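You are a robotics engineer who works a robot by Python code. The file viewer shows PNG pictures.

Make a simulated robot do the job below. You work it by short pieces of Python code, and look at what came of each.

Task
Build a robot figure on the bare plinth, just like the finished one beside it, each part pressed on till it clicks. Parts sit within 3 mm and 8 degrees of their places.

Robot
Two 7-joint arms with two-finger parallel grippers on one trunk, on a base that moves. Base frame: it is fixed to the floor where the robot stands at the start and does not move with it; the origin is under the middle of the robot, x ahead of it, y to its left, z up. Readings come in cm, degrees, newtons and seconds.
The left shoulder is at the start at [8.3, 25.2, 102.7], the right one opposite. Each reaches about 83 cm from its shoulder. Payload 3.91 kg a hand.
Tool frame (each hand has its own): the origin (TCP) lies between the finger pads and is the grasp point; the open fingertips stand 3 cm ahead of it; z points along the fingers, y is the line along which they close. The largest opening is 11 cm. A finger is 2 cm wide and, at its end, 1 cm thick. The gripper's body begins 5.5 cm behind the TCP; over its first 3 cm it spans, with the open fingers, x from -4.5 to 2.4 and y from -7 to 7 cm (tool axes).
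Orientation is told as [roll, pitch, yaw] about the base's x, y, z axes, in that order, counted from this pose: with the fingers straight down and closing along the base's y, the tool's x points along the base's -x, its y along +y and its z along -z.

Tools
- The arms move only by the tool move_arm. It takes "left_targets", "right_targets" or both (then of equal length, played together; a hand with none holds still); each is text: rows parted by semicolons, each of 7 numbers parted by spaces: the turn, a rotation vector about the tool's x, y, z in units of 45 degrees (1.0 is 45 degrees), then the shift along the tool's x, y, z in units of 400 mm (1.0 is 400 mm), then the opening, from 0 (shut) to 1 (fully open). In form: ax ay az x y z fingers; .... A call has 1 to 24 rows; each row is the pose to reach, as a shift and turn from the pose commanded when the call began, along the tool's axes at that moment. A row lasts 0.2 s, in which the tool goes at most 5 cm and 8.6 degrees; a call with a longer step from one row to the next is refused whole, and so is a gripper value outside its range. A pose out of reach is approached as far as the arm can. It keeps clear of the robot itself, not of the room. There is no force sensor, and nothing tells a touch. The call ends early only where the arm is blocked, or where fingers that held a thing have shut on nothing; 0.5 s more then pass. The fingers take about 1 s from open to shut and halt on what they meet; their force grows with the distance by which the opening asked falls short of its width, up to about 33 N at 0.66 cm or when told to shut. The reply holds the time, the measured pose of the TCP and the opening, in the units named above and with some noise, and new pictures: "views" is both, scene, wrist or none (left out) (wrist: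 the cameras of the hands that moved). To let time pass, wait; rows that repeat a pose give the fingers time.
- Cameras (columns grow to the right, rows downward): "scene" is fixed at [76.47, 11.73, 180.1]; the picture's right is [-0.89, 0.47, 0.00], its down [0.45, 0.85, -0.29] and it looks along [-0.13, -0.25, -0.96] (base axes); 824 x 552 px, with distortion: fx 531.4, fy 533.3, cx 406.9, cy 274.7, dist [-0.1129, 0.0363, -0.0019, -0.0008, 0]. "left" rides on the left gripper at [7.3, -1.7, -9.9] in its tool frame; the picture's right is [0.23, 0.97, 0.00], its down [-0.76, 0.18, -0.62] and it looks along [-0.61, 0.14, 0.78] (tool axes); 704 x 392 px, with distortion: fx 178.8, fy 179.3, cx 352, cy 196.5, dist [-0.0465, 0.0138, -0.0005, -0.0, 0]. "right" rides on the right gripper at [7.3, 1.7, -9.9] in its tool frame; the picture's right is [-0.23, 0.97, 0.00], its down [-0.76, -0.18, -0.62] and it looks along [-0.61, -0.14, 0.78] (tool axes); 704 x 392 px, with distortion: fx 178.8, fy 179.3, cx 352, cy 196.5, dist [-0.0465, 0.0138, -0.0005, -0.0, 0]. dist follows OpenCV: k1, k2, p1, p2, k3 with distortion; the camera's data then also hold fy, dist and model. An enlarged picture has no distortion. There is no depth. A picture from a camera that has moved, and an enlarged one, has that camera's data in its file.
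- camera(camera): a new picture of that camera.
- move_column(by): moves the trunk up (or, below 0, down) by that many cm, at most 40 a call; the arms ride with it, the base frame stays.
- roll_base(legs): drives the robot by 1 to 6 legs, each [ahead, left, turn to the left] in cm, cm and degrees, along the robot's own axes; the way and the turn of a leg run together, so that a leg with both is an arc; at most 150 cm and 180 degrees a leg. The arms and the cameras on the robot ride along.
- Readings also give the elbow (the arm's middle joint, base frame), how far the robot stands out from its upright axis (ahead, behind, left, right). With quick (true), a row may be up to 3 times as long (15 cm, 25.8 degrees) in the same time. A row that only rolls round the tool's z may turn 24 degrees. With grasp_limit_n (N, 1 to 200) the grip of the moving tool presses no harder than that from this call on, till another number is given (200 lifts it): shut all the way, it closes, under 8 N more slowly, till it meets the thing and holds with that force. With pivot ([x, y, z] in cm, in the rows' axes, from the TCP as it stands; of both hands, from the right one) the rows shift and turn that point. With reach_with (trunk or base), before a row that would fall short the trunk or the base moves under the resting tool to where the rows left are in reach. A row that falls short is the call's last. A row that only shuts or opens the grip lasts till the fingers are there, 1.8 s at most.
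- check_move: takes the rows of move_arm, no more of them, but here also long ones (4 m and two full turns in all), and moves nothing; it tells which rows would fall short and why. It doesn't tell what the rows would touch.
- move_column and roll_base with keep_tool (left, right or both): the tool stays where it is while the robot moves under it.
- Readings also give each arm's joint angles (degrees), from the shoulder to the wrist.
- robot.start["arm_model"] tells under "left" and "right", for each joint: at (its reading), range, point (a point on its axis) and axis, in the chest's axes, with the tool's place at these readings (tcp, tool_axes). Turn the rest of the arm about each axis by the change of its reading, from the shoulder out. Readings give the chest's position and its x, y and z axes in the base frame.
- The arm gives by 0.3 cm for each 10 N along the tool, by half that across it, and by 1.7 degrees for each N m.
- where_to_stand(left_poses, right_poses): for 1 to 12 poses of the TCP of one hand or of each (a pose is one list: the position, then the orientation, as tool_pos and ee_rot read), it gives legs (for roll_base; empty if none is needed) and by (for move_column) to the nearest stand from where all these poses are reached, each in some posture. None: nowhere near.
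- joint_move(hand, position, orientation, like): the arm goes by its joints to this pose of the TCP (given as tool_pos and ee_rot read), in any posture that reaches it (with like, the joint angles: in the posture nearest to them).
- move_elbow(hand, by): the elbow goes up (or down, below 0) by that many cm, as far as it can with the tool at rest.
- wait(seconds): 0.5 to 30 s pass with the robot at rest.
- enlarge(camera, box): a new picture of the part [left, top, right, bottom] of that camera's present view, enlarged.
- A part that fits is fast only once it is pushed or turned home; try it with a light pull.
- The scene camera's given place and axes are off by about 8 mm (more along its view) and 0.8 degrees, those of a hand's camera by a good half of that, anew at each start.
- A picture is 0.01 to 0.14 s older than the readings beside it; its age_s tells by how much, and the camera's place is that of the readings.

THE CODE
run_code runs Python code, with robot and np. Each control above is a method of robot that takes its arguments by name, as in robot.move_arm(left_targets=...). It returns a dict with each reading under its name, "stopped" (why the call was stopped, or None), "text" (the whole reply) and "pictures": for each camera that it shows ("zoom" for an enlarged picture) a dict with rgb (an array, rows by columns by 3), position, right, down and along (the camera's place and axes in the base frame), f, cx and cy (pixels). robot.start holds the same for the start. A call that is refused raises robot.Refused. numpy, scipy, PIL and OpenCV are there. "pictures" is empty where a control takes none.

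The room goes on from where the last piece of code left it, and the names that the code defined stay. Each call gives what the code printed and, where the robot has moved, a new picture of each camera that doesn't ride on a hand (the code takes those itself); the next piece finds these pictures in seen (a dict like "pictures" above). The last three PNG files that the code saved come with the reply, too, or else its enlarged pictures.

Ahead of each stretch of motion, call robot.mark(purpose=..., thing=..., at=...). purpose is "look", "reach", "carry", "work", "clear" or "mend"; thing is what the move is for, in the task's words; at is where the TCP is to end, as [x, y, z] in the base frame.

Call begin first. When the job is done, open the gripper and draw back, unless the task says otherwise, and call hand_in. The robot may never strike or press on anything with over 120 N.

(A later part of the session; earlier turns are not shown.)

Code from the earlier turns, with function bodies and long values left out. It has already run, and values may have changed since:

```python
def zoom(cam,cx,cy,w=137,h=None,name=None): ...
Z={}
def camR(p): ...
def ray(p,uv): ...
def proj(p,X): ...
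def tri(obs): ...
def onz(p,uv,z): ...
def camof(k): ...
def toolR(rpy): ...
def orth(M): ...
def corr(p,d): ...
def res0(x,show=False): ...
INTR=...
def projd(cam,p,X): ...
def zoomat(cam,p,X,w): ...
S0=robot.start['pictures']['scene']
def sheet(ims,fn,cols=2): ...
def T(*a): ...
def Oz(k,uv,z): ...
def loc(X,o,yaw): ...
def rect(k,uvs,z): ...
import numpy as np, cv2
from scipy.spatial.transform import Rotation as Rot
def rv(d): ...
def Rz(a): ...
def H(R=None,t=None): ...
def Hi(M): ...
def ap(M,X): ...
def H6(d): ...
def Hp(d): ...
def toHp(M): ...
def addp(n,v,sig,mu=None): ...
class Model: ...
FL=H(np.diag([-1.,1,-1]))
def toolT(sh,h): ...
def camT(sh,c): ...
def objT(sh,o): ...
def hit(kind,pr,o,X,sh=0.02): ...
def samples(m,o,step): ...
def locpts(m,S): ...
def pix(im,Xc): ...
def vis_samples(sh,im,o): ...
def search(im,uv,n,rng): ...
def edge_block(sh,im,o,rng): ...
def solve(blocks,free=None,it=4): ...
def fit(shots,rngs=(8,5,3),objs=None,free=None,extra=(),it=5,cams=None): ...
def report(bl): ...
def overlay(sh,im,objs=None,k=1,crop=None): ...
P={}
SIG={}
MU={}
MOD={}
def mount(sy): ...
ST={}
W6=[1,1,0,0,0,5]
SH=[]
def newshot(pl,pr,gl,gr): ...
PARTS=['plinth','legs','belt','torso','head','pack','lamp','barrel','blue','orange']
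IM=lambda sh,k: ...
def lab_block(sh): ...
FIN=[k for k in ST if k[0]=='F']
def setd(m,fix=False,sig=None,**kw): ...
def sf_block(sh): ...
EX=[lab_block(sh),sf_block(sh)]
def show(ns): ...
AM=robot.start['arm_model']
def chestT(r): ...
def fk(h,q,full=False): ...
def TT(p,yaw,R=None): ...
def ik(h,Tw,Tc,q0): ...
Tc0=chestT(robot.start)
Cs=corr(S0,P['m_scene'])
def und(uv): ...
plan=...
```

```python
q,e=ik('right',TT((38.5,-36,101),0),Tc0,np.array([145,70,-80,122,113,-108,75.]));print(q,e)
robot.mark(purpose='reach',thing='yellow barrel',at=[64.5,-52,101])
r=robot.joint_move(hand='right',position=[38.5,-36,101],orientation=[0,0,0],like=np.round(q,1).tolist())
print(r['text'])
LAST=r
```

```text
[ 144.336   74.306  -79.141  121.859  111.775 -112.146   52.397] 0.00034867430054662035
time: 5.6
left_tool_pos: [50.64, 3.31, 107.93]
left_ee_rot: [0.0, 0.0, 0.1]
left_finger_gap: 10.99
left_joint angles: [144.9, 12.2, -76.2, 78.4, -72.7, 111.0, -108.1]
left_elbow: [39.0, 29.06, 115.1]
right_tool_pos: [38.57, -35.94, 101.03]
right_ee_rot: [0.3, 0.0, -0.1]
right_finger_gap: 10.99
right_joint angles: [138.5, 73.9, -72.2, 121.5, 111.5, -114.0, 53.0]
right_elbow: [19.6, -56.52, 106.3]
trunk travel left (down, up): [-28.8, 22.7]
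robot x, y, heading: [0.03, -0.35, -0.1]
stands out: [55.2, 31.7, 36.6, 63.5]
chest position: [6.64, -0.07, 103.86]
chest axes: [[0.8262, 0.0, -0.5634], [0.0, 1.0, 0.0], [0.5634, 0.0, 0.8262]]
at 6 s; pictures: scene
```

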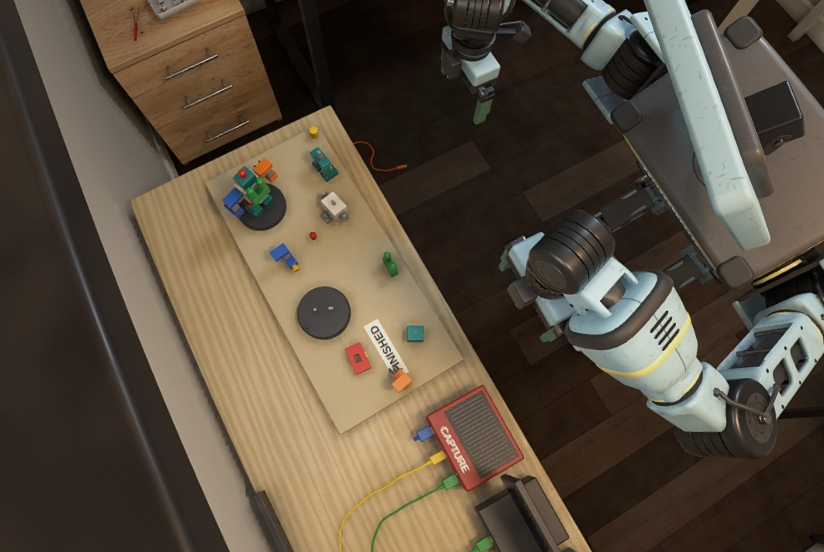

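```python
def bbox_w(sh,o):
    m=MOD[sh['st'][o][0]];p=m.pr()
    if m.name=='finger': p=np.array([[-1,1,0,1,-3,0,0]])
    lo=p[:,[0,2,4]].min(0);hi=p[:,[1,3,5]].max(0)
    return ap(objT(sh,o)[0],np.array([[x,y,z] for x in(lo[0],hi[0]) for y in(lo[1],hi[1]) for z in(lo[2],hi[2])]))
def camdict(sh,c):
    M=camT(sh,c)[0];return dict(position=M[:3,3],right=M[:3,0],down=M[:3,1],along=M[:3,2])
def addzoom(sh,cam,objs,minw=None,name=None):
    objs=[objs] if isinstance(objs,str) else objs
    W,Hh=INTR[cam][5:];u=projd(cam,camdict(sh,cam),np.vstack([bbox_w(sh,o) for o in objs]));u=np.clip(u,0,[W,Hh]);lo=u.min(0);hi=u.max(0)
    w=min(W,max((hi-lo)[0]*1.12,(hi-lo)[1]*1.12*W/Hh,minw or W/6));h=w*Hh/W;c=np.clip((lo+hi)/2,[w/2,h/2],[W-w/2,Hh-h/2])
    z=robot.enlarge(camera=cam,box=[int(round(v)) for v in(c[0]-w/2,c[1]-h/2,c[0]+w/2,c[1]+h/2)])['pictures']['zoom']
    im=dict(z,name=name or cam[0].upper()+objs[0],cam=cam,objs=list(objs));sh['ims'].append(im);return im
def shoot(left=(),right=(),scene=()):
    pl=robot.camera(camera='left')['pictures']['left'];pr=robot.camera(camera='right')['pictures']['right']
    sh=newshot(pl,pr,LAST['left_finger_gap'],LAST['right_finger_gap']);sh['raw']=dict(left=pl['rgb'],right=pr['rgb']);sh['read']={k:v for k,v in LAST.items() if k!='pictures'}
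    for cam,L in(('left',left),('right',right),('scene',scene)):
        for o in L: addzoom(sh,cam,o)
    for h in('left','right'): print('shot',sh['id'],h,toHp(sh['T'][h]@FL),'read',LAST[h+'_tool_pos'],LAST[h+'_ee_rot'],LAST[h+'_finger_gap'])
    return sh
s1=shoot(right=[['legs','torso','barrel'],['head','orange'],'f+right','f-right'],left=[['head','belt','orange'],['torso','pack']])
robot.mark(purpose='reach',thing='yellow barrel',at=[64.5,-52,101])
LAST=r=robot.roll_base(legs=[[26,-16,0]]);print(r['text'])
s2=shoot()
sheet([s2['raw']['left'],s2['raw']['right']],'a.png',1)
```

```text
shot 1 left [ 50.517   3.223 107.867  -0.048   0.015   0.011] read [50.64, 3.31, 107.93] [0.0, 0.0, 0.1] 10.99
shot 1 right [ 38.274 -35.948 101.141   0.268   0.085  -0.031] read [38.57, -35.94, 101.03] [0.3, 0.0, -0.1] 10.99
time: 7.5
left_tool_pos: [76.31, -13.1, 107.7]
left_ee_rot: [0.2, 0.2, 0.1]
left_finger_gap: 10.99
left_joint angles: [144.9, 12.2, -76.2, 78.3, -72.7, 111.1, -108.1]
left_elbow: [64.44, 13.05, 114.86]
right_tool_pos: [64.38, -52.55, 100.79]
right_ee_rot: [0.2, 0.0, 0.0]
right_finger_gap: 10.99
right_joint angles: [138.5, 74.0, -72.2, 121.7, 111.4, -113.9, 53.0]
right_elbow: [45.19, -72.96, 106.36]
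trunk travel left (down, up): [-28.7, 22.7]
robot x, y, heading: [25.71, -16.28, 0.1]
stands out: [55.5, 31.6, 36.5, 63.6]
chest position: [32.48, -16.6, 103.69]
chest axes: [[0.825, 0.0017, -0.5651], [-0.0015, 1.0, 0.0009], [0.5651, 0.0001, 0.825]]
shot 2 left [ 76.398 -13.122 107.686   0.128   0.063   0.049] read [76.31, -13.1, 107.7] [0.2, 0.2, 0.1] 10.99
shot 2 right [ 64.171 -52.468 100.876   0.187   0.066   0.077] read [64.38, -52.55, 100.79] [0.2, 0.0, 0.0] 10.99
at 8 s; pictures: scene, a.png
```

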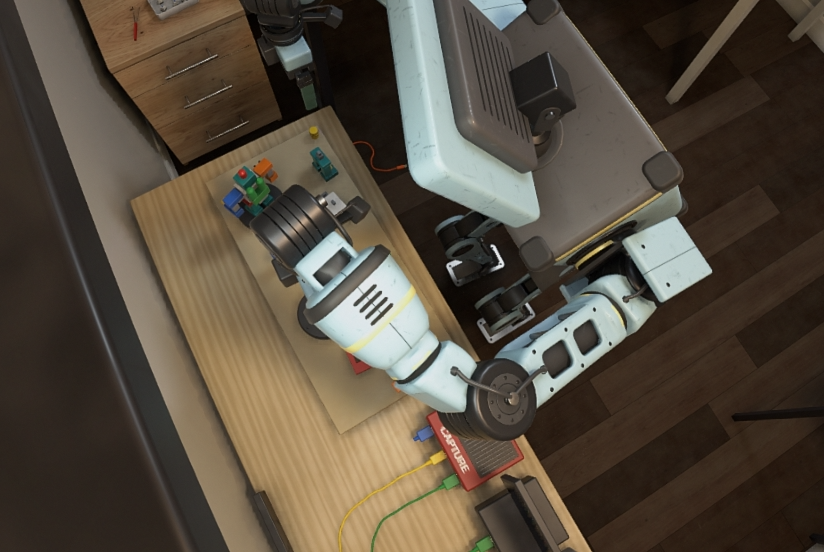

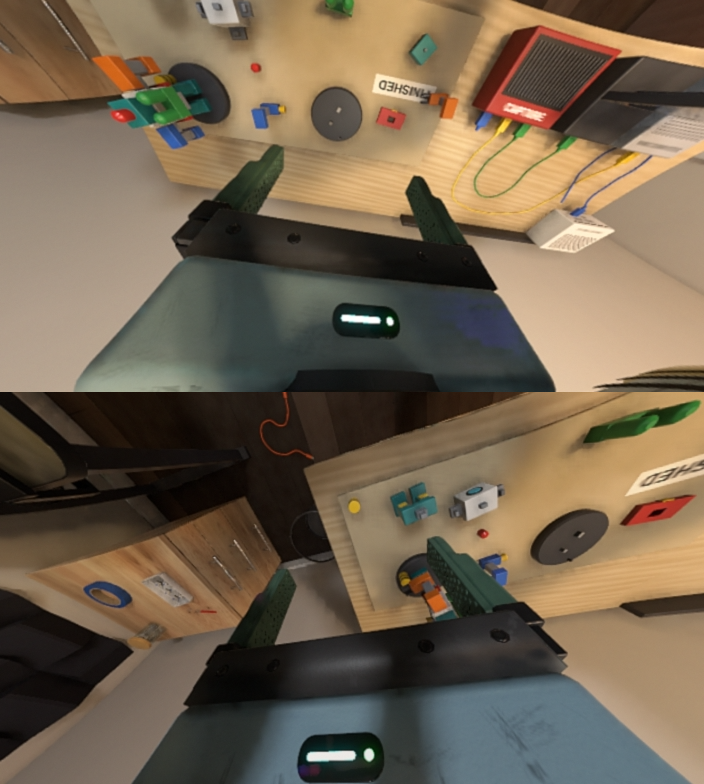

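```python
for o in['plinth',['belt','orange'],'head',['blue','lamp'],FIN,'f+left','f-left']: addzoom(s2,'left',o)
for o in[['barrel','legs'],['torso','lamp'],'plinth','belt','pack','f+right','f-right']: addzoom(s2,'right',o)
addzoom(s2,'right',FIN)
def setnoise(sh):
    for h in('left','right'):
        n='n_%s_%s'%(sh['id'],h);SIG[n][:]=[.08,.08,.08,.08,.08,.08]
        d=sh['T'][h][:3,:3].T@(np.array(sh['read'][h+'_tool_pos'])-sh['T'][h][:3,3]);MU[n][:3]=.6*d
SH[0]['read']={k:v for k,v in robot.start.items() if k!='pictures'}
for s_ in SH: setnoise(s_)
bl=fit([s1,s2],(14,10,6,4),free=lambda n:n[0]=='n')
bl=fit(SH,(4,3,3),extra=EX)
def tools(shs):
  for s_ in shs:
    for h in('left','right'):
        v=toHp(toolT(s_,h)@FL);print(s_['id'],h,v,'-cam',v-toHp(s_['T'][h]@FL),'-read',v[:3]-s_['read'][h+'_tool_pos'])
tools(SH)
show(['z0','m_scene','m_left','m_right']+['w_'+o for o in PARTS]+[n for n in P if n[:3] in('w_F','r_F')])
for m in MOD.values(): print(m.name,m.d())
sheet([overlay(s2,i) for i in s2['ims'] if i['cam']=='left' and i['name'][1]!='f'],'a.png');sheet([overlay(s2,i) for i in s2['ims'] if i['cam']=='right' and i['name'][1]!='f'],'b.png')
```

```text
0 left [ 50.573   3.305 107.861   0.002  -0.039   0.004] -cam [ 0.066  0.081 -0.006  0.051 -0.052 -0.013] -read [-0.067 -0.015 -0.059]
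0 right [ 47.955 -35.78  103.802  -0.004  -0.032   0.008] -cam [ 0.166 -0.013 -0.036 -0.035 -0.035  0.027] -read [-0.055 -0.05   0.012]
1 left [ 50.613   3.324 107.861  -0.043   0.017   0.002] -cam [ 0.096  0.1   -0.006  0.005  0.003 -0.009] -read [-0.027  0.014 -0.069]
1 right [ 38.474 -35.979 101.009   0.262   0.113  -0.069] -cam [ 0.2   -0.031 -0.132 -0.006  0.028 -0.038] -read [-0.096 -0.039 -0.021]
2 left [ 76.294 -13.172 107.742   0.062   0.104   0.102] -cam [-0.103 -0.051  0.056 -0.066  0.042  0.054] -read [-0.016 -0.072  0.042]
2 right [ 64.27  -52.457 100.923   0.222   0.07    0.04 ] -cam [ 0.099  0.011  0.047  0.035  0.003 -0.037] -read [-0.11   0.093  0.133]
z0 [79.084] [0.066]
m_scene [ 0.387 -0.594 -0.578  0.064  0.619 -0.601] [0.086 0.074 0.115 0.035 0.042 0.063]
m_left [ 0.108 -0.021 -0.631 -0.097  0.315 -0.134] [0.02  0.027 0.043 0.055 0.066 0.062]
m_right [-0.23  -0.231  0.428 -0.049 -0.333  0.045] [0.019 0.024 0.039 0.065 0.065 0.058]
w_plinth [ 78.493 -15.8     0.      0.      0.     68.801] [0.053 0.043 0.    0.    0.    0.332]
w_legs [ 65.769 -43.662   0.      0.      0.    191.349] [0.05  0.045 0.    0.    0.    0.109]
w_belt [ 76.599  -4.494   0.      0.      0.    177.906] [0.055 0.046 0.    0.    0.    0.157]
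w_torso [ 67.445 -34.103   0.      0.      0.    194.703] [0.047 0.039 0.    0.    0.    0.094]
w_head [ 64.824  -3.558   0.      0.      0.    243.071] [0.047 0.042 0.    0.    0.    0.213]
w_pack [ 62.888 -17.935   0.      0.      0.    180.123] [0.042 0.035 0.    0.    0.    0.132]
w_lamp [ 73.895 -30.965   0.      0.      0.      0.   ] [0.051 0.041 0.    0.    0.    5.   ]
w_barrel [ 64.017 -52.36    0.      0.      0.      0.   ] [0.055 0.053 0.    0.    0.    5.   ]
w_blue [ 81.183 -29.025   0.      0.      0.    100.403] [0.056 0.045 0.    0.    0.    0.259]
w_orange [ 71.5     3.722   0.      0.      0.    283.186] [0.054 0.05  0.    0.    0.    0.197]
w_Fplinth [ 80.772 -41.503   0.      0.      0.    -66.381] [0.06  0.05  0.    0.    0.    0.112]
r_Flegs [0.    0.    1.622 0.    0.    0.   ] [0.   0.   0.02 0.   0.   0.  ]
r_Fbelt [0.   0.   6.08 0.   0.   0.  ] [0.   0.   0.03 0.   0.   0.  ]
r_Ftorso [0.    0.    7.084 0.    0.    0.   ] [0.    0.    0.025 0.    0.    0.   ]
r_Fhead [0.007 0.    3.819 0.    0.    0.   ] [0.016 0.    0.025 0.    0.    0.   ]
r_Flamp [0.    0.001 2.388 0.    0.    0.   ] [0.009 0.006 0.026 0.    0.    0.   ]
r_Fblue [ 0.011  4.046 -1.674  0.     0.     0.   ] [0.019 0.008 0.029 0.    0.    0.   ]
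r_Forange [-0.014 -4.041 -1.635  0.     0.     0.   ] [0.012 0.008 0.023 0.    0.    0.   ]
r_Fpack [-2.504  0.001  0.84   0.     0.     0.   ] [0.014 0.006 0.022 0.    0.    0.   ]
r_Fbarrel [ 3.199 -3.201  1.594  0.     0.     0.   ] [0.023 0.016 0.029 0.    0.    0.   ]
plinth {'R': 5.179, 'cx': 0.39, 'h': 1.595, 'ch': 0.486, 'py': 1.498, 'a': 0.278, 'b': 0.425, 'ph': 2.4, 'bx': 3.171, 'by': -3.206, 'bw': 0.193, 'bh': 2.043, 'r': 0.05}
legs {'f0': -1.2, 'f1': 2.001, 'fy0': 0.398, 'fy1': 2.605, 'fh': 1.288, 'lx': 0.861, 'ly0': 0.736, 'ly1': 2.267, 'h0': 5.037, 'h1': 5.976, 'hx': 1.081, 'hy': 2.281, 'wx': 0.499, 'wy': 0.694, 'w1': 7.086, 'px': 0.299, 'py': 0.392, 'p1': 7.895, 'k1': 1.061, 'ky0': 0.903, 'ky1': 2.095, 'kz0': 2.66, 'kz1': 3.674, 'r': 0.12, 'r2': 0.05, 'r3': 0.2}
belt {'x': 1.584, 'y': 2.683, 'h': 0.909, 'hx': 0.482, 'hy': 0.773, 'b1': 1.78, 'by': 0.591, 'r': 0.06}
torso {'x': 1.591, 'y': 2.192, 'h': 3.784, 'px': 0.296, 'py': 0.443, 'p1': 4.611, 'sx': 0.804, 'sy': 3.8, 's0': 1.734, 's1': 2.506, 'ax': 0.392, 'ay': 3.201, 'aw': 0.242, 'a1': 3.301, 'bx': -3.196, 'by': 1.2, 'b0': 0.023, 'b1': 0.799, 'kx': -2.51, 'kw': 0.233, 'ky': 0.485, 'k1': 1.585, 'r': 0.1, 'r2': 0.05}
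head {'x': 1.387, 'y': 1.585, 'h': 2.389, 'p': 0.185, 'p1': 3.087, 'r': 0.1, 'r2': 0.04}
pack {'x': 0.794, 'y': 1.992, 'h': 1.99, 'ny': 1.247, 'nx': -0.004, 'R': 0.743, 'n1': 4.993, 'r': 0.1, 'r2': 0.655}
lamp {'R': 0.685, 'h': 1.597, 'r': 0.477}
barrel {'R': 0.889, 'h': 2.396, 'r': 0.08}
blue {'x': 0.998, 'y': 1.642, 's0': 4.207, 's1': 5.571, 'ux': 0.688, 'u0': -0.036, 'u1': 1.347, 'f0': -1.078, 'f1': 2.397, 'fy0': -0.153, 'fy1': 1.744, 'fh': 1.553, 'r': 0.1, 'r2': 0.17}
orange {'x': 0.998, 'y': 1.642, 's0': 4.207, 's1': 5.571, 'ux': 0.688, 'u0': -0.036, 'u1': 1.347, 'f0': -1.078, 'f1': 2.397, 'fy0': -0.153, 'fy1': 1.744, 'fh': 1.553, 'r': 0.1, 'r2': 0.17}
finger {'w': 0.991, 'tip': 2.993, 'r': 0.117, 't': 0.4}
body {'q': 0.0}
at 8 s; pictures: a.png, b.png
```

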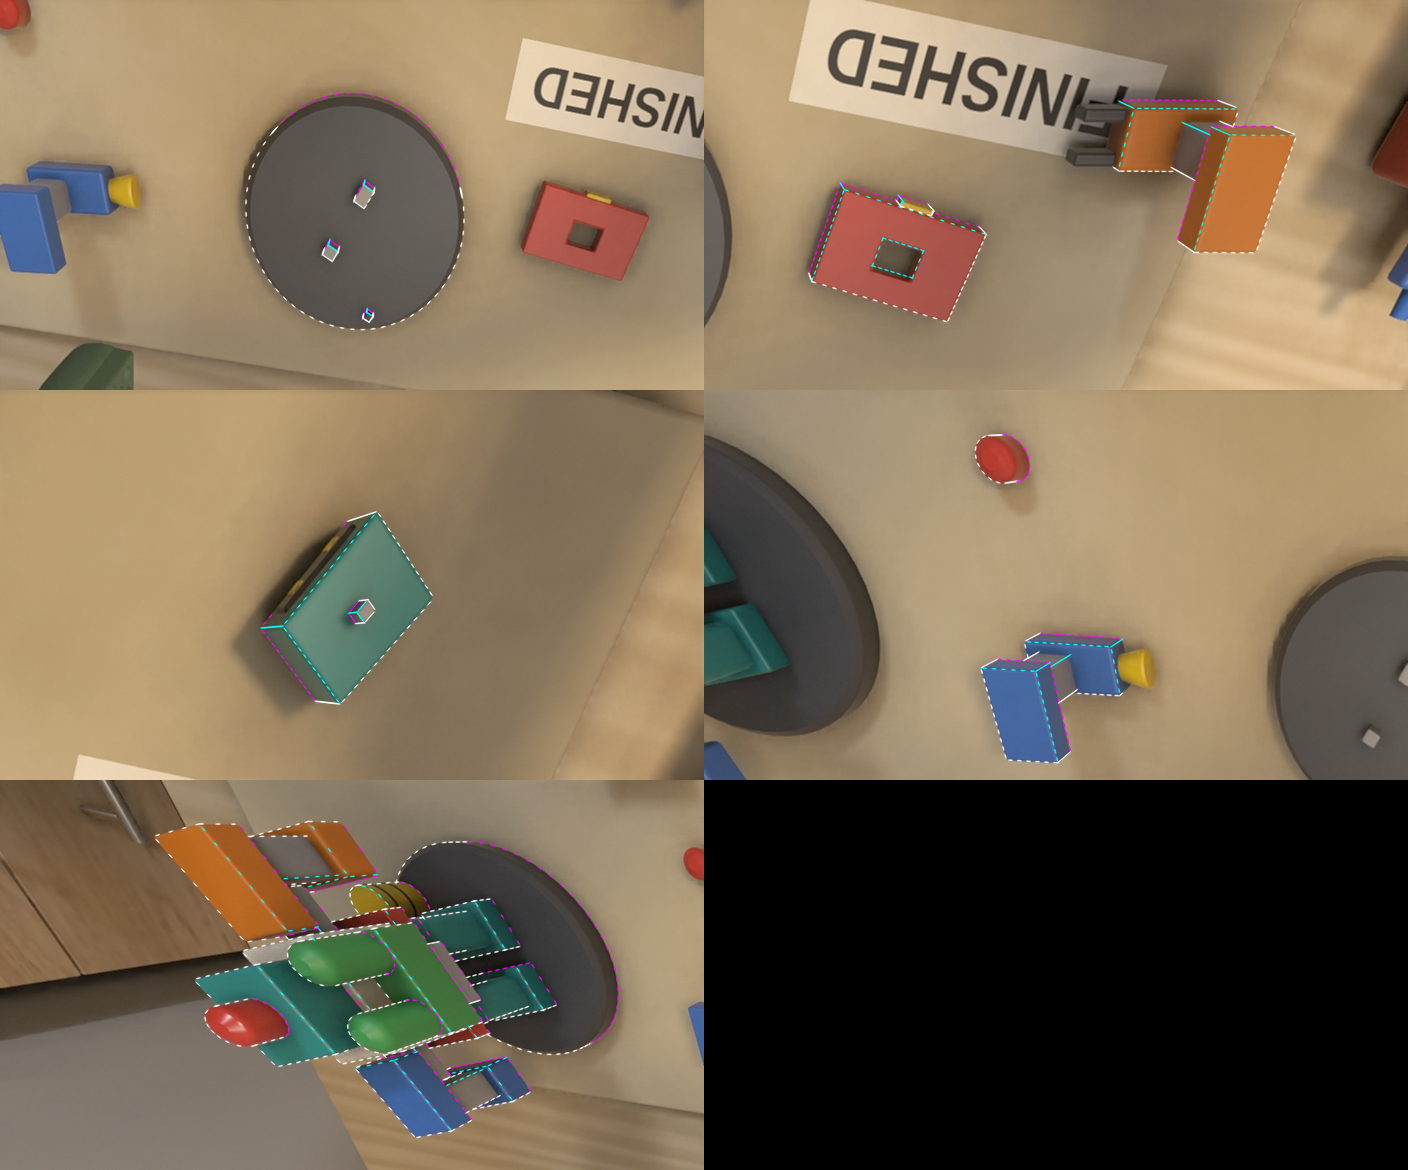

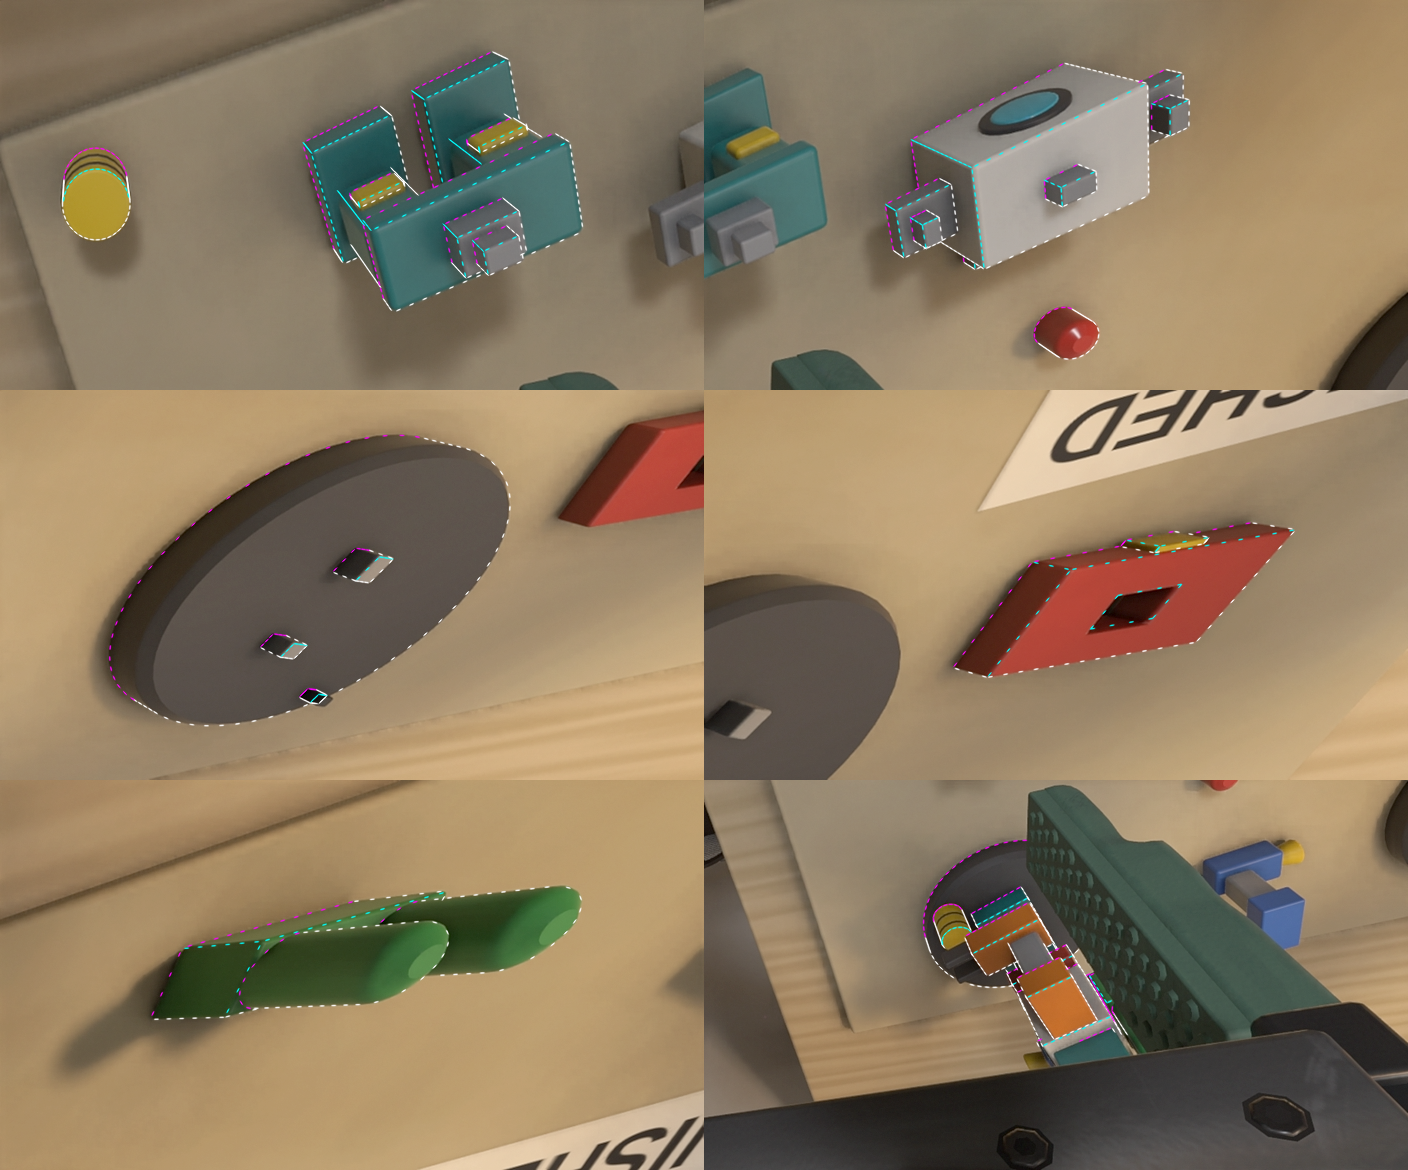

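```python
setd('plinth',sig=.01,h=1.6,py=1.5,bx=3.2,by=-3.2,cx=.4,ph=2.4);setd('plinth',bh=2.3,bw=.18);setd('belt',sig=.02,hx=.57,hy=.775)
setd('legs',sig=.01,fy1=2.6,f0=-1.2,f1=2.0,w1=7.09,p1=7.89);setd('torso',sig=.01,ay=3.2,kx=-2.5,h=3.79,p1=4.6);setd('pack',sig=.005,nx=0,ny=1.25)
def setnoise(sh):
    for h in('left','right'):
        n='n_%s_%s'%(sh['id'],h);SIG[n][:]=[.05,.05,.05,.06,.06,.06]
        d=sh['T'][h][:3,:3].T@(np.array(sh['read'][h+'_tool_pos'])-sh['T'][h][:3,3]);MU[n][:3]=.8*d
for s_ in SH: setnoise(s_)
bl=fit(SH,(4,3),extra=EX);tools(SH);show(['z0','m_left','m_right','w_plinth','w_barrel']);print(MOD['plinth'].d(),MOD['belt'].d())
Z['mon']=zoom('scene',530,505,137);Z['Lmon']=zoom('left',620,120,165,92)
```

```text
0 left [ 50.597   3.316 107.871  -0.002  -0.03   -0.005] -cam [ 0.09   0.093  0.004  0.048 -0.043 -0.021] -read [-0.043 -0.004 -0.049]
0 right [ 47.991 -35.776 103.791  -0.007  -0.029   0.013] -cam [ 0.202 -0.009 -0.048 -0.037 -0.032  0.032] -read [-0.019 -0.046  0.001]
1 left [ 50.628   3.325 107.877  -0.032   0.021   0.005] -cam [ 0.111  0.102  0.01   0.016  0.007 -0.006] -read [-0.012  0.015 -0.053]
1 right [ 38.508 -35.971 101.005   0.256   0.121  -0.068] -cam [ 0.233 -0.024 -0.137 -0.012  0.036 -0.037] -read [-0.062 -0.031 -0.025]
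2 left [ 76.323 -13.159 107.742   0.057   0.095   0.095] -cam [-0.075 -0.037  0.057 -0.071  0.032  0.046] -read [ 0.013 -0.059  0.042]
2 right [ 64.318 -52.461 100.894   0.233   0.062   0.056] -cam [ 0.147  0.007  0.018  0.045 -0.004 -0.021] -read [-0.062  0.089  0.104]
z0 [79.062] [0.049]
m_left [ 0.101 -0.025 -0.621 -0.094  0.338 -0.145] [0.017 0.025 0.041 0.045 0.053 0.048]
m_right [-0.229 -0.225  0.418 -0.036 -0.335  0.042] [0.015 0.022 0.038 0.053 0.05  0.047]
w_plinth [ 78.527 -15.79    0.      0.      0.     68.725] [0.036 0.03  0.    0.    0.    0.194]
w_barrel [ 64.06 -52.36   0.     0.     0.     0.  ] [0.04  0.033 0.    0.    0.    5.   ]
{'R': 5.181, 'cx': 0.396, 'h': 1.6, 'ch': 0.495, 'py': 1.499, 'a': 0.278, 'b': 0.426, 'ph': 2.401, 'bx': 3.198, 'by': -3.198, 'bw': 0.189, 'bh': 2.271, 'r': 0.05} {'x': 1.585, 'y': 2.684, 'h': 0.909, 'hx': 0.563, 'hy': 0.772, 'b1': 1.78, 'by': 0.591, 'r': 0.06}
at 8 s; pictures: 070_zoom.png, 071_zoom.png
```

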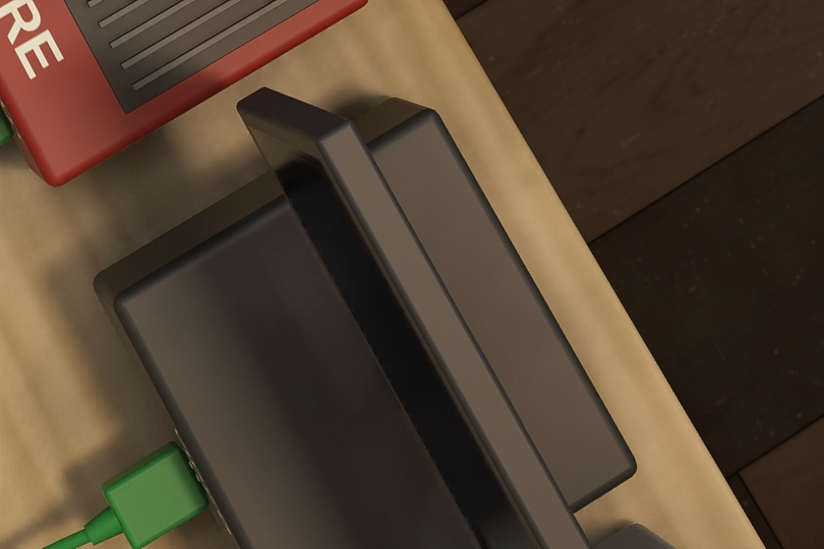

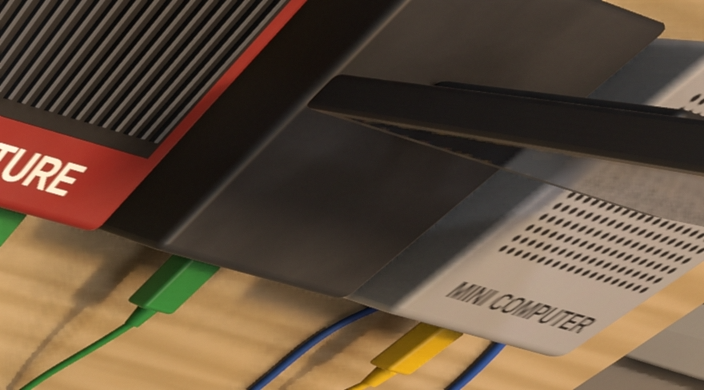

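```python
def cd(sh,c,z): return dict(z,**camdict(sh,c))
Xb=tri([(cd(s2,'scene',Z['mon']),(252,97)),(cd(s2,'left',Z['Lmon']),(325,92))]);print(Xb)
for z in(95,100,103,106): print(onz(cd(s2,'scene',Z['mon']),(336,130),z))
o,d=ray(cd(SH[0],'left',Z['Lf2']),(600,345));print(o+d*(Xb[0][0]-o[0])/d[0])
Tc=chestT(LAST)
for n,p,y in[('wait',(74,6,100),0),('wait2',(78,6,100),0),('belt',(76.6,-4.5,82.3),88),('or',(71.5,3.7,86),13),('head',(64.8,-3.6,83),153),('pack',(62.9,-18,83),0)]:
    for j1 in(120,135,150):
        q,e=ik('left',TT(p,y),Tc,np.array([j1,40,-80+(j1-135),110,-80+(j1-135),100,-105+y],float));J=ap(Tc,fk('left',q,True)[1]);print(n,np.round(q),round(e,2),np.round(J[3]),np.round(J[5]))
```

```text
(array([63.539, 25.941, 86.394]), [0.02, 0.02])
[63.015 26.448 95.   ]
[ 63.77   25.581 100.   ]
[ 64.223  25.062 103.   ]
[ 64.675  24.542 106.   ]
[63.539 33.466 97.868]
wait [ 137.   46.  -77.  106.  -75.  108. -117.] 0.0 [ 58.  31. 109.] [ 74.   6. 119.]
wait [ 138.   46.  -78.  106.  -75.  108. -117.] 0.0 [ 58.  31. 109.] [ 74.   6. 119.]
wait [ 138.   46.  -79.  106.  -74.  107. -117.] 0.0 [ 58.  31. 109.] [ 74.   6. 119.]
wait2 [ 136.   42.  -78.   97.  -78.  108. -123.] 0.0 [ 60.  29. 109.] [ 78.   6. 119.]
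wait2 [ 137.   42.  -79.   97.  -78.  108. -123.] 0.0 [ 60.  29. 109.] [ 78.   6. 119.]
wait2 [ 138.   42.  -80.   97.  -77.  107. -123.] 0.0 [ 60.  29. 109.] [ 78.   6. 119.]
belt [121.  32. -87. 103. -93.  91. -21.] 0.0 [ 64.  24. 101.] [ 77.  -4. 101.]
belt [122.  32. -89. 103. -92.  90. -21.] 0.0 [ 64.  24. 101.] [ 77.  -4. 101.]
belt [124.  32. -91. 103. -91.  89. -21.] 0.0 [ 64.  24. 102.] [ 77.  -4. 101.]
or [124.  48. -85. 119. -88.  94. -97.] 0.0 [ 58.  32. 103.] [ 72.   4. 105.]
or [125.  48. -86. 119. -88.  93. -97.] 0.0 [ 58.  32. 103.] [ 72.   4. 105.]
or [126.  48. -87. 119. -87.  93. -97.] 0.0 [ 58.  32. 103.] [ 72.   4. 105.]
head [121.  39. -87. 129. -92.  92.  63.] 0.0 [ 62.  27. 101.] [ 65.  -4. 102.]
head [122.  39. -89. 129. -92.  91.  63.] 0.0 [ 62.  27. 101.] [ 65.  -4. 102.]
head [123.  39. -90. 129. -91.  90.  63.] 0.0 [ 62.  27. 102.] [ 65.  -4. 102.]
pack [120.  12. -87. 116. -93.  94. -76.] 0.0 [ 67.  13. 100.] [ 63. -18. 102.]
pack [123.  12. -90. 116. -91.  91. -76.] 0.0 [ 67.  13. 102.] [ 63. -18. 102.]
pack [126.  12. -92. 116. -90.  88. -76.] 0.0 [ 67.  13. 103.] [ 63. -18. 102.]
at 8 s; pictures: none, as the robot has not moved
```

```python
from scipy.interpolate import interp1d
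CUR={h:toHp(toolT(s2,h)@FL) for h in('left','right')}; GR={'left':1.,'right':1.}
def W(p,yaw,tilt=(0,0)): return np.r_[p,tilt,yaw].astype(float)
def plan_path(h,wps,v,w,blend):
    Q=np.array([CUR[h]]+list(wps));seg=np.maximum(np.linalg.norm(np.diff(Q[:,:3],axis=0),axis=1)/v,1e-3)
    # round the corners
    D=[Q[0]]
    for i in range(1,len(Q)-1):
        la=np.linalg.norm((Q[i]-Q[i-1])[:3]);lb=np.linalg.norm((Q[i+1]-Q[i])[:3])
        a=Q[i]+(Q[i-1]-Q[i])*min(.5,blend/max(la,1e-6));b=Q[i]+(Q[i+1]-Q[i])*min(.5,blend/max(lb,1e-6))
        D+=[(1-t)**2*a+2*t*(1-t)*Q[i]+t*t*b for t in np.linspace(0,1,9)]
    D=np.array(D+[Q[-1]]);d=np.diff(D,axis=0)
    c=np.r_[0,np.cumsum(np.maximum(np.linalg.norm(d[:,:3],axis=1)/v,np.linalg.norm(d[:,3:],axis=1)/w)+1e-9)]
    return D,c
def prof(n):
    u=np.ones(n)
    if n>=4: u[0]=u[-1]=.4;u[1]=u[-2]=.8
    return np.cumsum(u)/u.sum()
def rows_for(h,poses,grips):
    T0=Hp(CUR[h])@FL;out=[]
    for p,g in zip(poses,grips):
        M=Hi(T0)@Hp(p)@FL;out.append(' '.join('%.6f'%x for x in np.r_[np.degrees(Rot.from_matrix(M[:3,:3]).as_rotvec())/45,M[:3,3]/40,g]))
    return '; '.join(out)
def brief(r):
    print('t',r['time'],'stopped',r['stopped'])
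    for h in('left','right'): print(' ',h,r[h+'_tool_pos'],r[h+'_ee_rot'],r[h+'_finger_gap'],r[h+'_joint angles'],'elbow',r[h+'_elbow'])
    print('  chest',r['chest position'])
def go(left=None,right=None,gl=None,gr=None,v=4.,w=8.2,blend=4,n=None,dry=False,gspan=(0,.7),**kw):
    global LAST
    pl={h:plan_path(h,x,v,w,blend) for h,x in(('left',left),('right',right)) if x is not None}
    N=n or int(np.ceil(max(c[-1] for D,c in pl.values())+1.6));s=prof(N);PO={};G={}
    for h,(D,c) in pl.items():
        PO[h]=interp1d(c,D,axis=0)(np.minimum(s*c[-1],c[-1]));g=gl if h=='left' else gr
        G[h]=np.full(N,GR[h]) if g is None else GR[h]+(g/11-GR[h])*np.clip((np.arange(1,N+1)/N-gspan[0])/(gspan[1]-gspan[0]),0,1)
    if dry: return PO,G
    k=int(np.ceil(N/24))
    for idx in np.array_split(np.arange(N),k):
        LAST=r=robot.move_arm(**{h+'_targets':rows_for(h,PO[h][idx],G[h][idx]) for h in pl},**kw)
        for h in pl: CUR[h]=PO[h][idx[-1]].copy();GR[h]=G[h][idx[-1]]
        if r['stopped']: print(r['text']);raise RuntimeError('stopped')
    brief(r);return r
def grip(h,cm,**kw):
    global LAST
    GR[h]=cm/11;LAST=r=robot.move_arm(**{h+'_targets':'0 0 0 0 0 0 %.4f'%GR[h]},**kw);brief(r);return r
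z0=P['z0'][0]
b=P['w_barrel'];gp=W([b[0],b[1],z0+3.7],0)
robot.mark(purpose='reach',thing='yellow barrel',at=gp[:3].round(1).tolist())
r=go(right=[gp],gr=4.5,left=[W([74,4,106],0)]);print(r['text'])
s3=shoot(right=['barrel','legs','f+right','f-right',FIN,'torso'],left=['plinth',['belt','orange'],'head']);setnoise(s3)
sheet([s3['raw']['left'],s3['raw']['right']],'a.png',1)
```

```text
t 9.3 stopped None
  left [73.79, 4.14, 106.14] [-0.1, 0.0, 0.1] 10.99 [147.3, 41.1, -81.3, 99.2, -67.9, 109.9, -116.6] elbow [58.44, 28.33, 113.69]
  right [64.04, -52.2, 82.7] [-0.1, -0.2, 0.0] 4.55 [117.6, 80.8, -84.4, 131.4, 88.3, -89.9, 50.6] elbow [42.12, -74.17, 102.0]
  chest [32.13, -16.44, 103.78]
time: 9.3
left_tool_pos: [73.79, 4.14, 106.14]
left_ee_rot: [-0.1, 0.0, 0.1]
left_finger_gap: 10.99
left_joint angles: [147.3, 41.1, -81.3, 99.2, -67.9, 109.9, -116.6]
left_elbow: [58.44, 28.33, 113.69]
right_tool_pos: [64.04, -52.2, 82.7]
right_ee_rot: [-0.1, -0.2, 0.0]
right_finger_gap: 4.55
right_joint angles: [117.6, 80.8, -84.4, 131.4, 88.3, -89.9, 50.6]
right_elbow: [42.12, -74.17, 102.0]
left joints allow a turn about the tool's z of: [50.0, -290.0]
right joints allow a turn about the tool's z of: [120.0, -220.0]
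trunk travel left (down, up): [-28.7, 22.7]
robot x, y, heading: [25.71, -16.29, 0.1]
stands out: [53.2, 31.7, 51.9, 64.4]
chest position: [32.13, -16.44, 103.78]
chest axes: [[0.8262, 0.0012, -0.5634], [-0.0014, 1.0, 0.0], [0.5634, 0.0008, 0.8262]]
shot 3 left [ 73.871   4.244 106.279  -0.008  -0.069   0.041] read [73.79, 4.14, 106.14] [-0.1, 0.0, 0.1] 10.99
shot 3 right [ 63.852 -52.217  82.881  -0.068  -0.223   0.119] read [64.04, -52.2, 82.7] [-0.1, -0.2, 0.0] 4.55
at 10 s; pictures: scene, a.png
```

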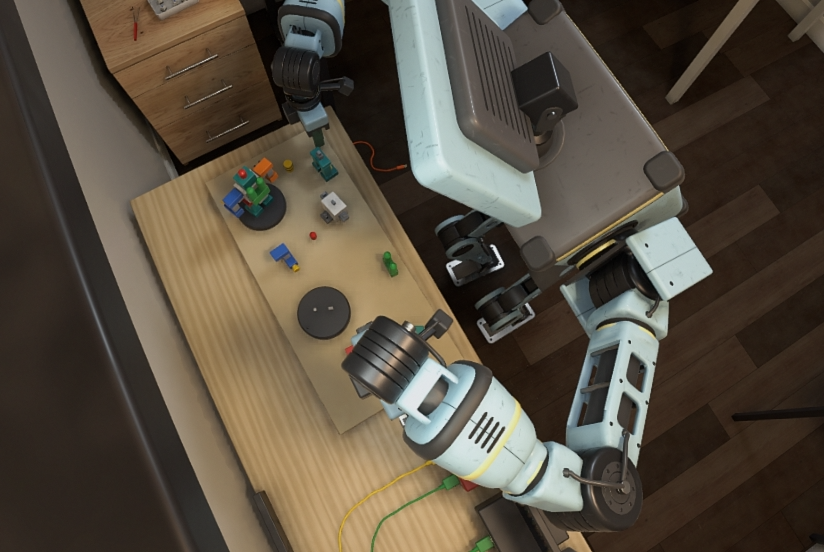

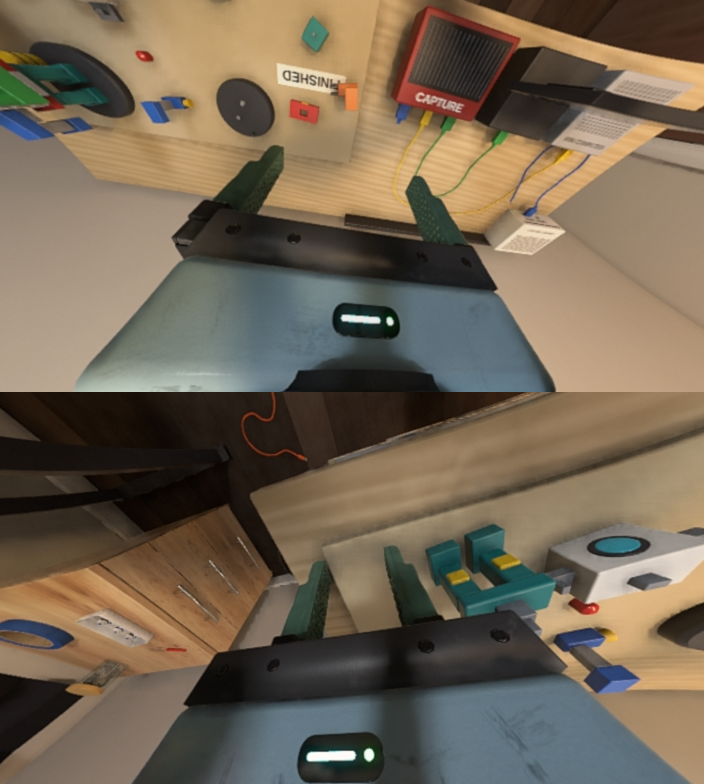

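```python
Z['b2']=zoom('scene',290,170,110)
for o in[['legs','torso','lamp'],FIN,['blue','plinth']]: addzoom(s3,'scene',o)
X=onz(cd(s3,'scene',S0),und((288,164)),z0+2.4);print(X)
for im in s3['ims']:
    if im['name']=='Rbarrel': im['objs']=['f+right','f-right']
addp('w_barrel2',[X[0],X[1],0,0,0,0],W6);ST['barrel']=('barrel',('w','w_barrel2'));s3['st']=dict(ST)
s3['ims'].append(dict(Z['b2'],name='Sb2',cam='scene',objs=['barrel']))
bl=fit([s3],(14,10,6,4),free=lambda n:n[0]=='n' or n=='w_barrel2');report(bl);show(['w_barrel2']);tools([s3])
sheet([Z['b2']['rgb']]+[overlay(s3,i) for i in s3['ims'] if i['cam']=='scene'],'a.png')
```

```text
[ 72.13  -47.28   81.462]
(3, 'Lplinth', 'plinth') 150 med 0.44 in 0.99
(3, 'Lbelt', 'belt') 127 med 0.38 in 0.99
(3, 'Lbelt', 'orange') 117 med 0.39 in 0.97
(3, 'Lhead', 'head') 108 med 0.26 in 0.91
(3, 'Rbarrel', 'f+right') 31 med 0.90 in 0.94
(3, 'Rbarrel', 'f-right') 27 med 2.41 in 1.00
(3, 'Rlegs', 'legs') 285 med 0.46 in 0.92
(3, 'Rf+right', 'f+right') 30 med 0.93 in 0.93
(3, 'Rf-right', 'f-right') 31 med 2.38 in 1.00
(3, 'RFplinth', 'Ftorso') 6 med 1.29 in 1.00
(3, 'RFplinth', 'Forange') 12 med 1.93 in 0.50
(3, 'Rtorso', 'torso') 173 med 0.73 in 0.91
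(3, 'Slegs', 'legs') 284 med 0.39 in 0.95
(3, 'Slegs', 'torso') 316 med 0.27 in 0.94
(3, 'Slegs', 'lamp') 33 med 0.42 in 1.00
(3, 'SFplinth', 'Fplinth') 53 med 0.15 in 1.00
(3, 'SFplinth', 'Flegs') 142 med 0.25 in 0.97
(3, 'SFplinth', 'Fbelt') 31 med 0.92 in 0.97
(3, 'SFplinth', 'Ftorso') 102 med 0.32 in 0.99
(3, 'SFplinth', 'Fhead') 90 med 0.27 in 0.98
(3, 'SFplinth', 'Flamp') 39 med 0.40 in 1.00
(3, 'SFplinth', 'Fblue') 165 med 0.26 in 0.98
(3, 'SFplinth', 'Forange') 131 med 0.17 in 0.97
(3, 'SFplinth', 'Fpack') 168 med 0.35 in 0.99
(3, 'Sblue', 'blue') 108 med 0.09 in 0.98
(3, 'Sblue', 'plinth') 144 med 0.28 in 0.98
(3, 'Sb2', 'barrel') 78 med 0.32 in 0.88
w_barrel2 [ 72.168 -47.478   0.      0.      0.      0.   ] [0.009 0.015 0.    0.    0.    5.   ]
3 left [ 73.806   4.115 106.164  -0.056  -0.095   0.102] -cam [-0.065 -0.129 -0.114 -0.048 -0.026  0.061] -read [ 0.016 -0.025  0.024]
3 right [ 64.046 -52.189  82.831  -0.08   -0.228   0.119] -cam [ 0.194  0.028 -0.049 -0.012 -0.005 -0.   ] -read [0.006 0.011 0.131]
at 10 s; pictures: a.png
```

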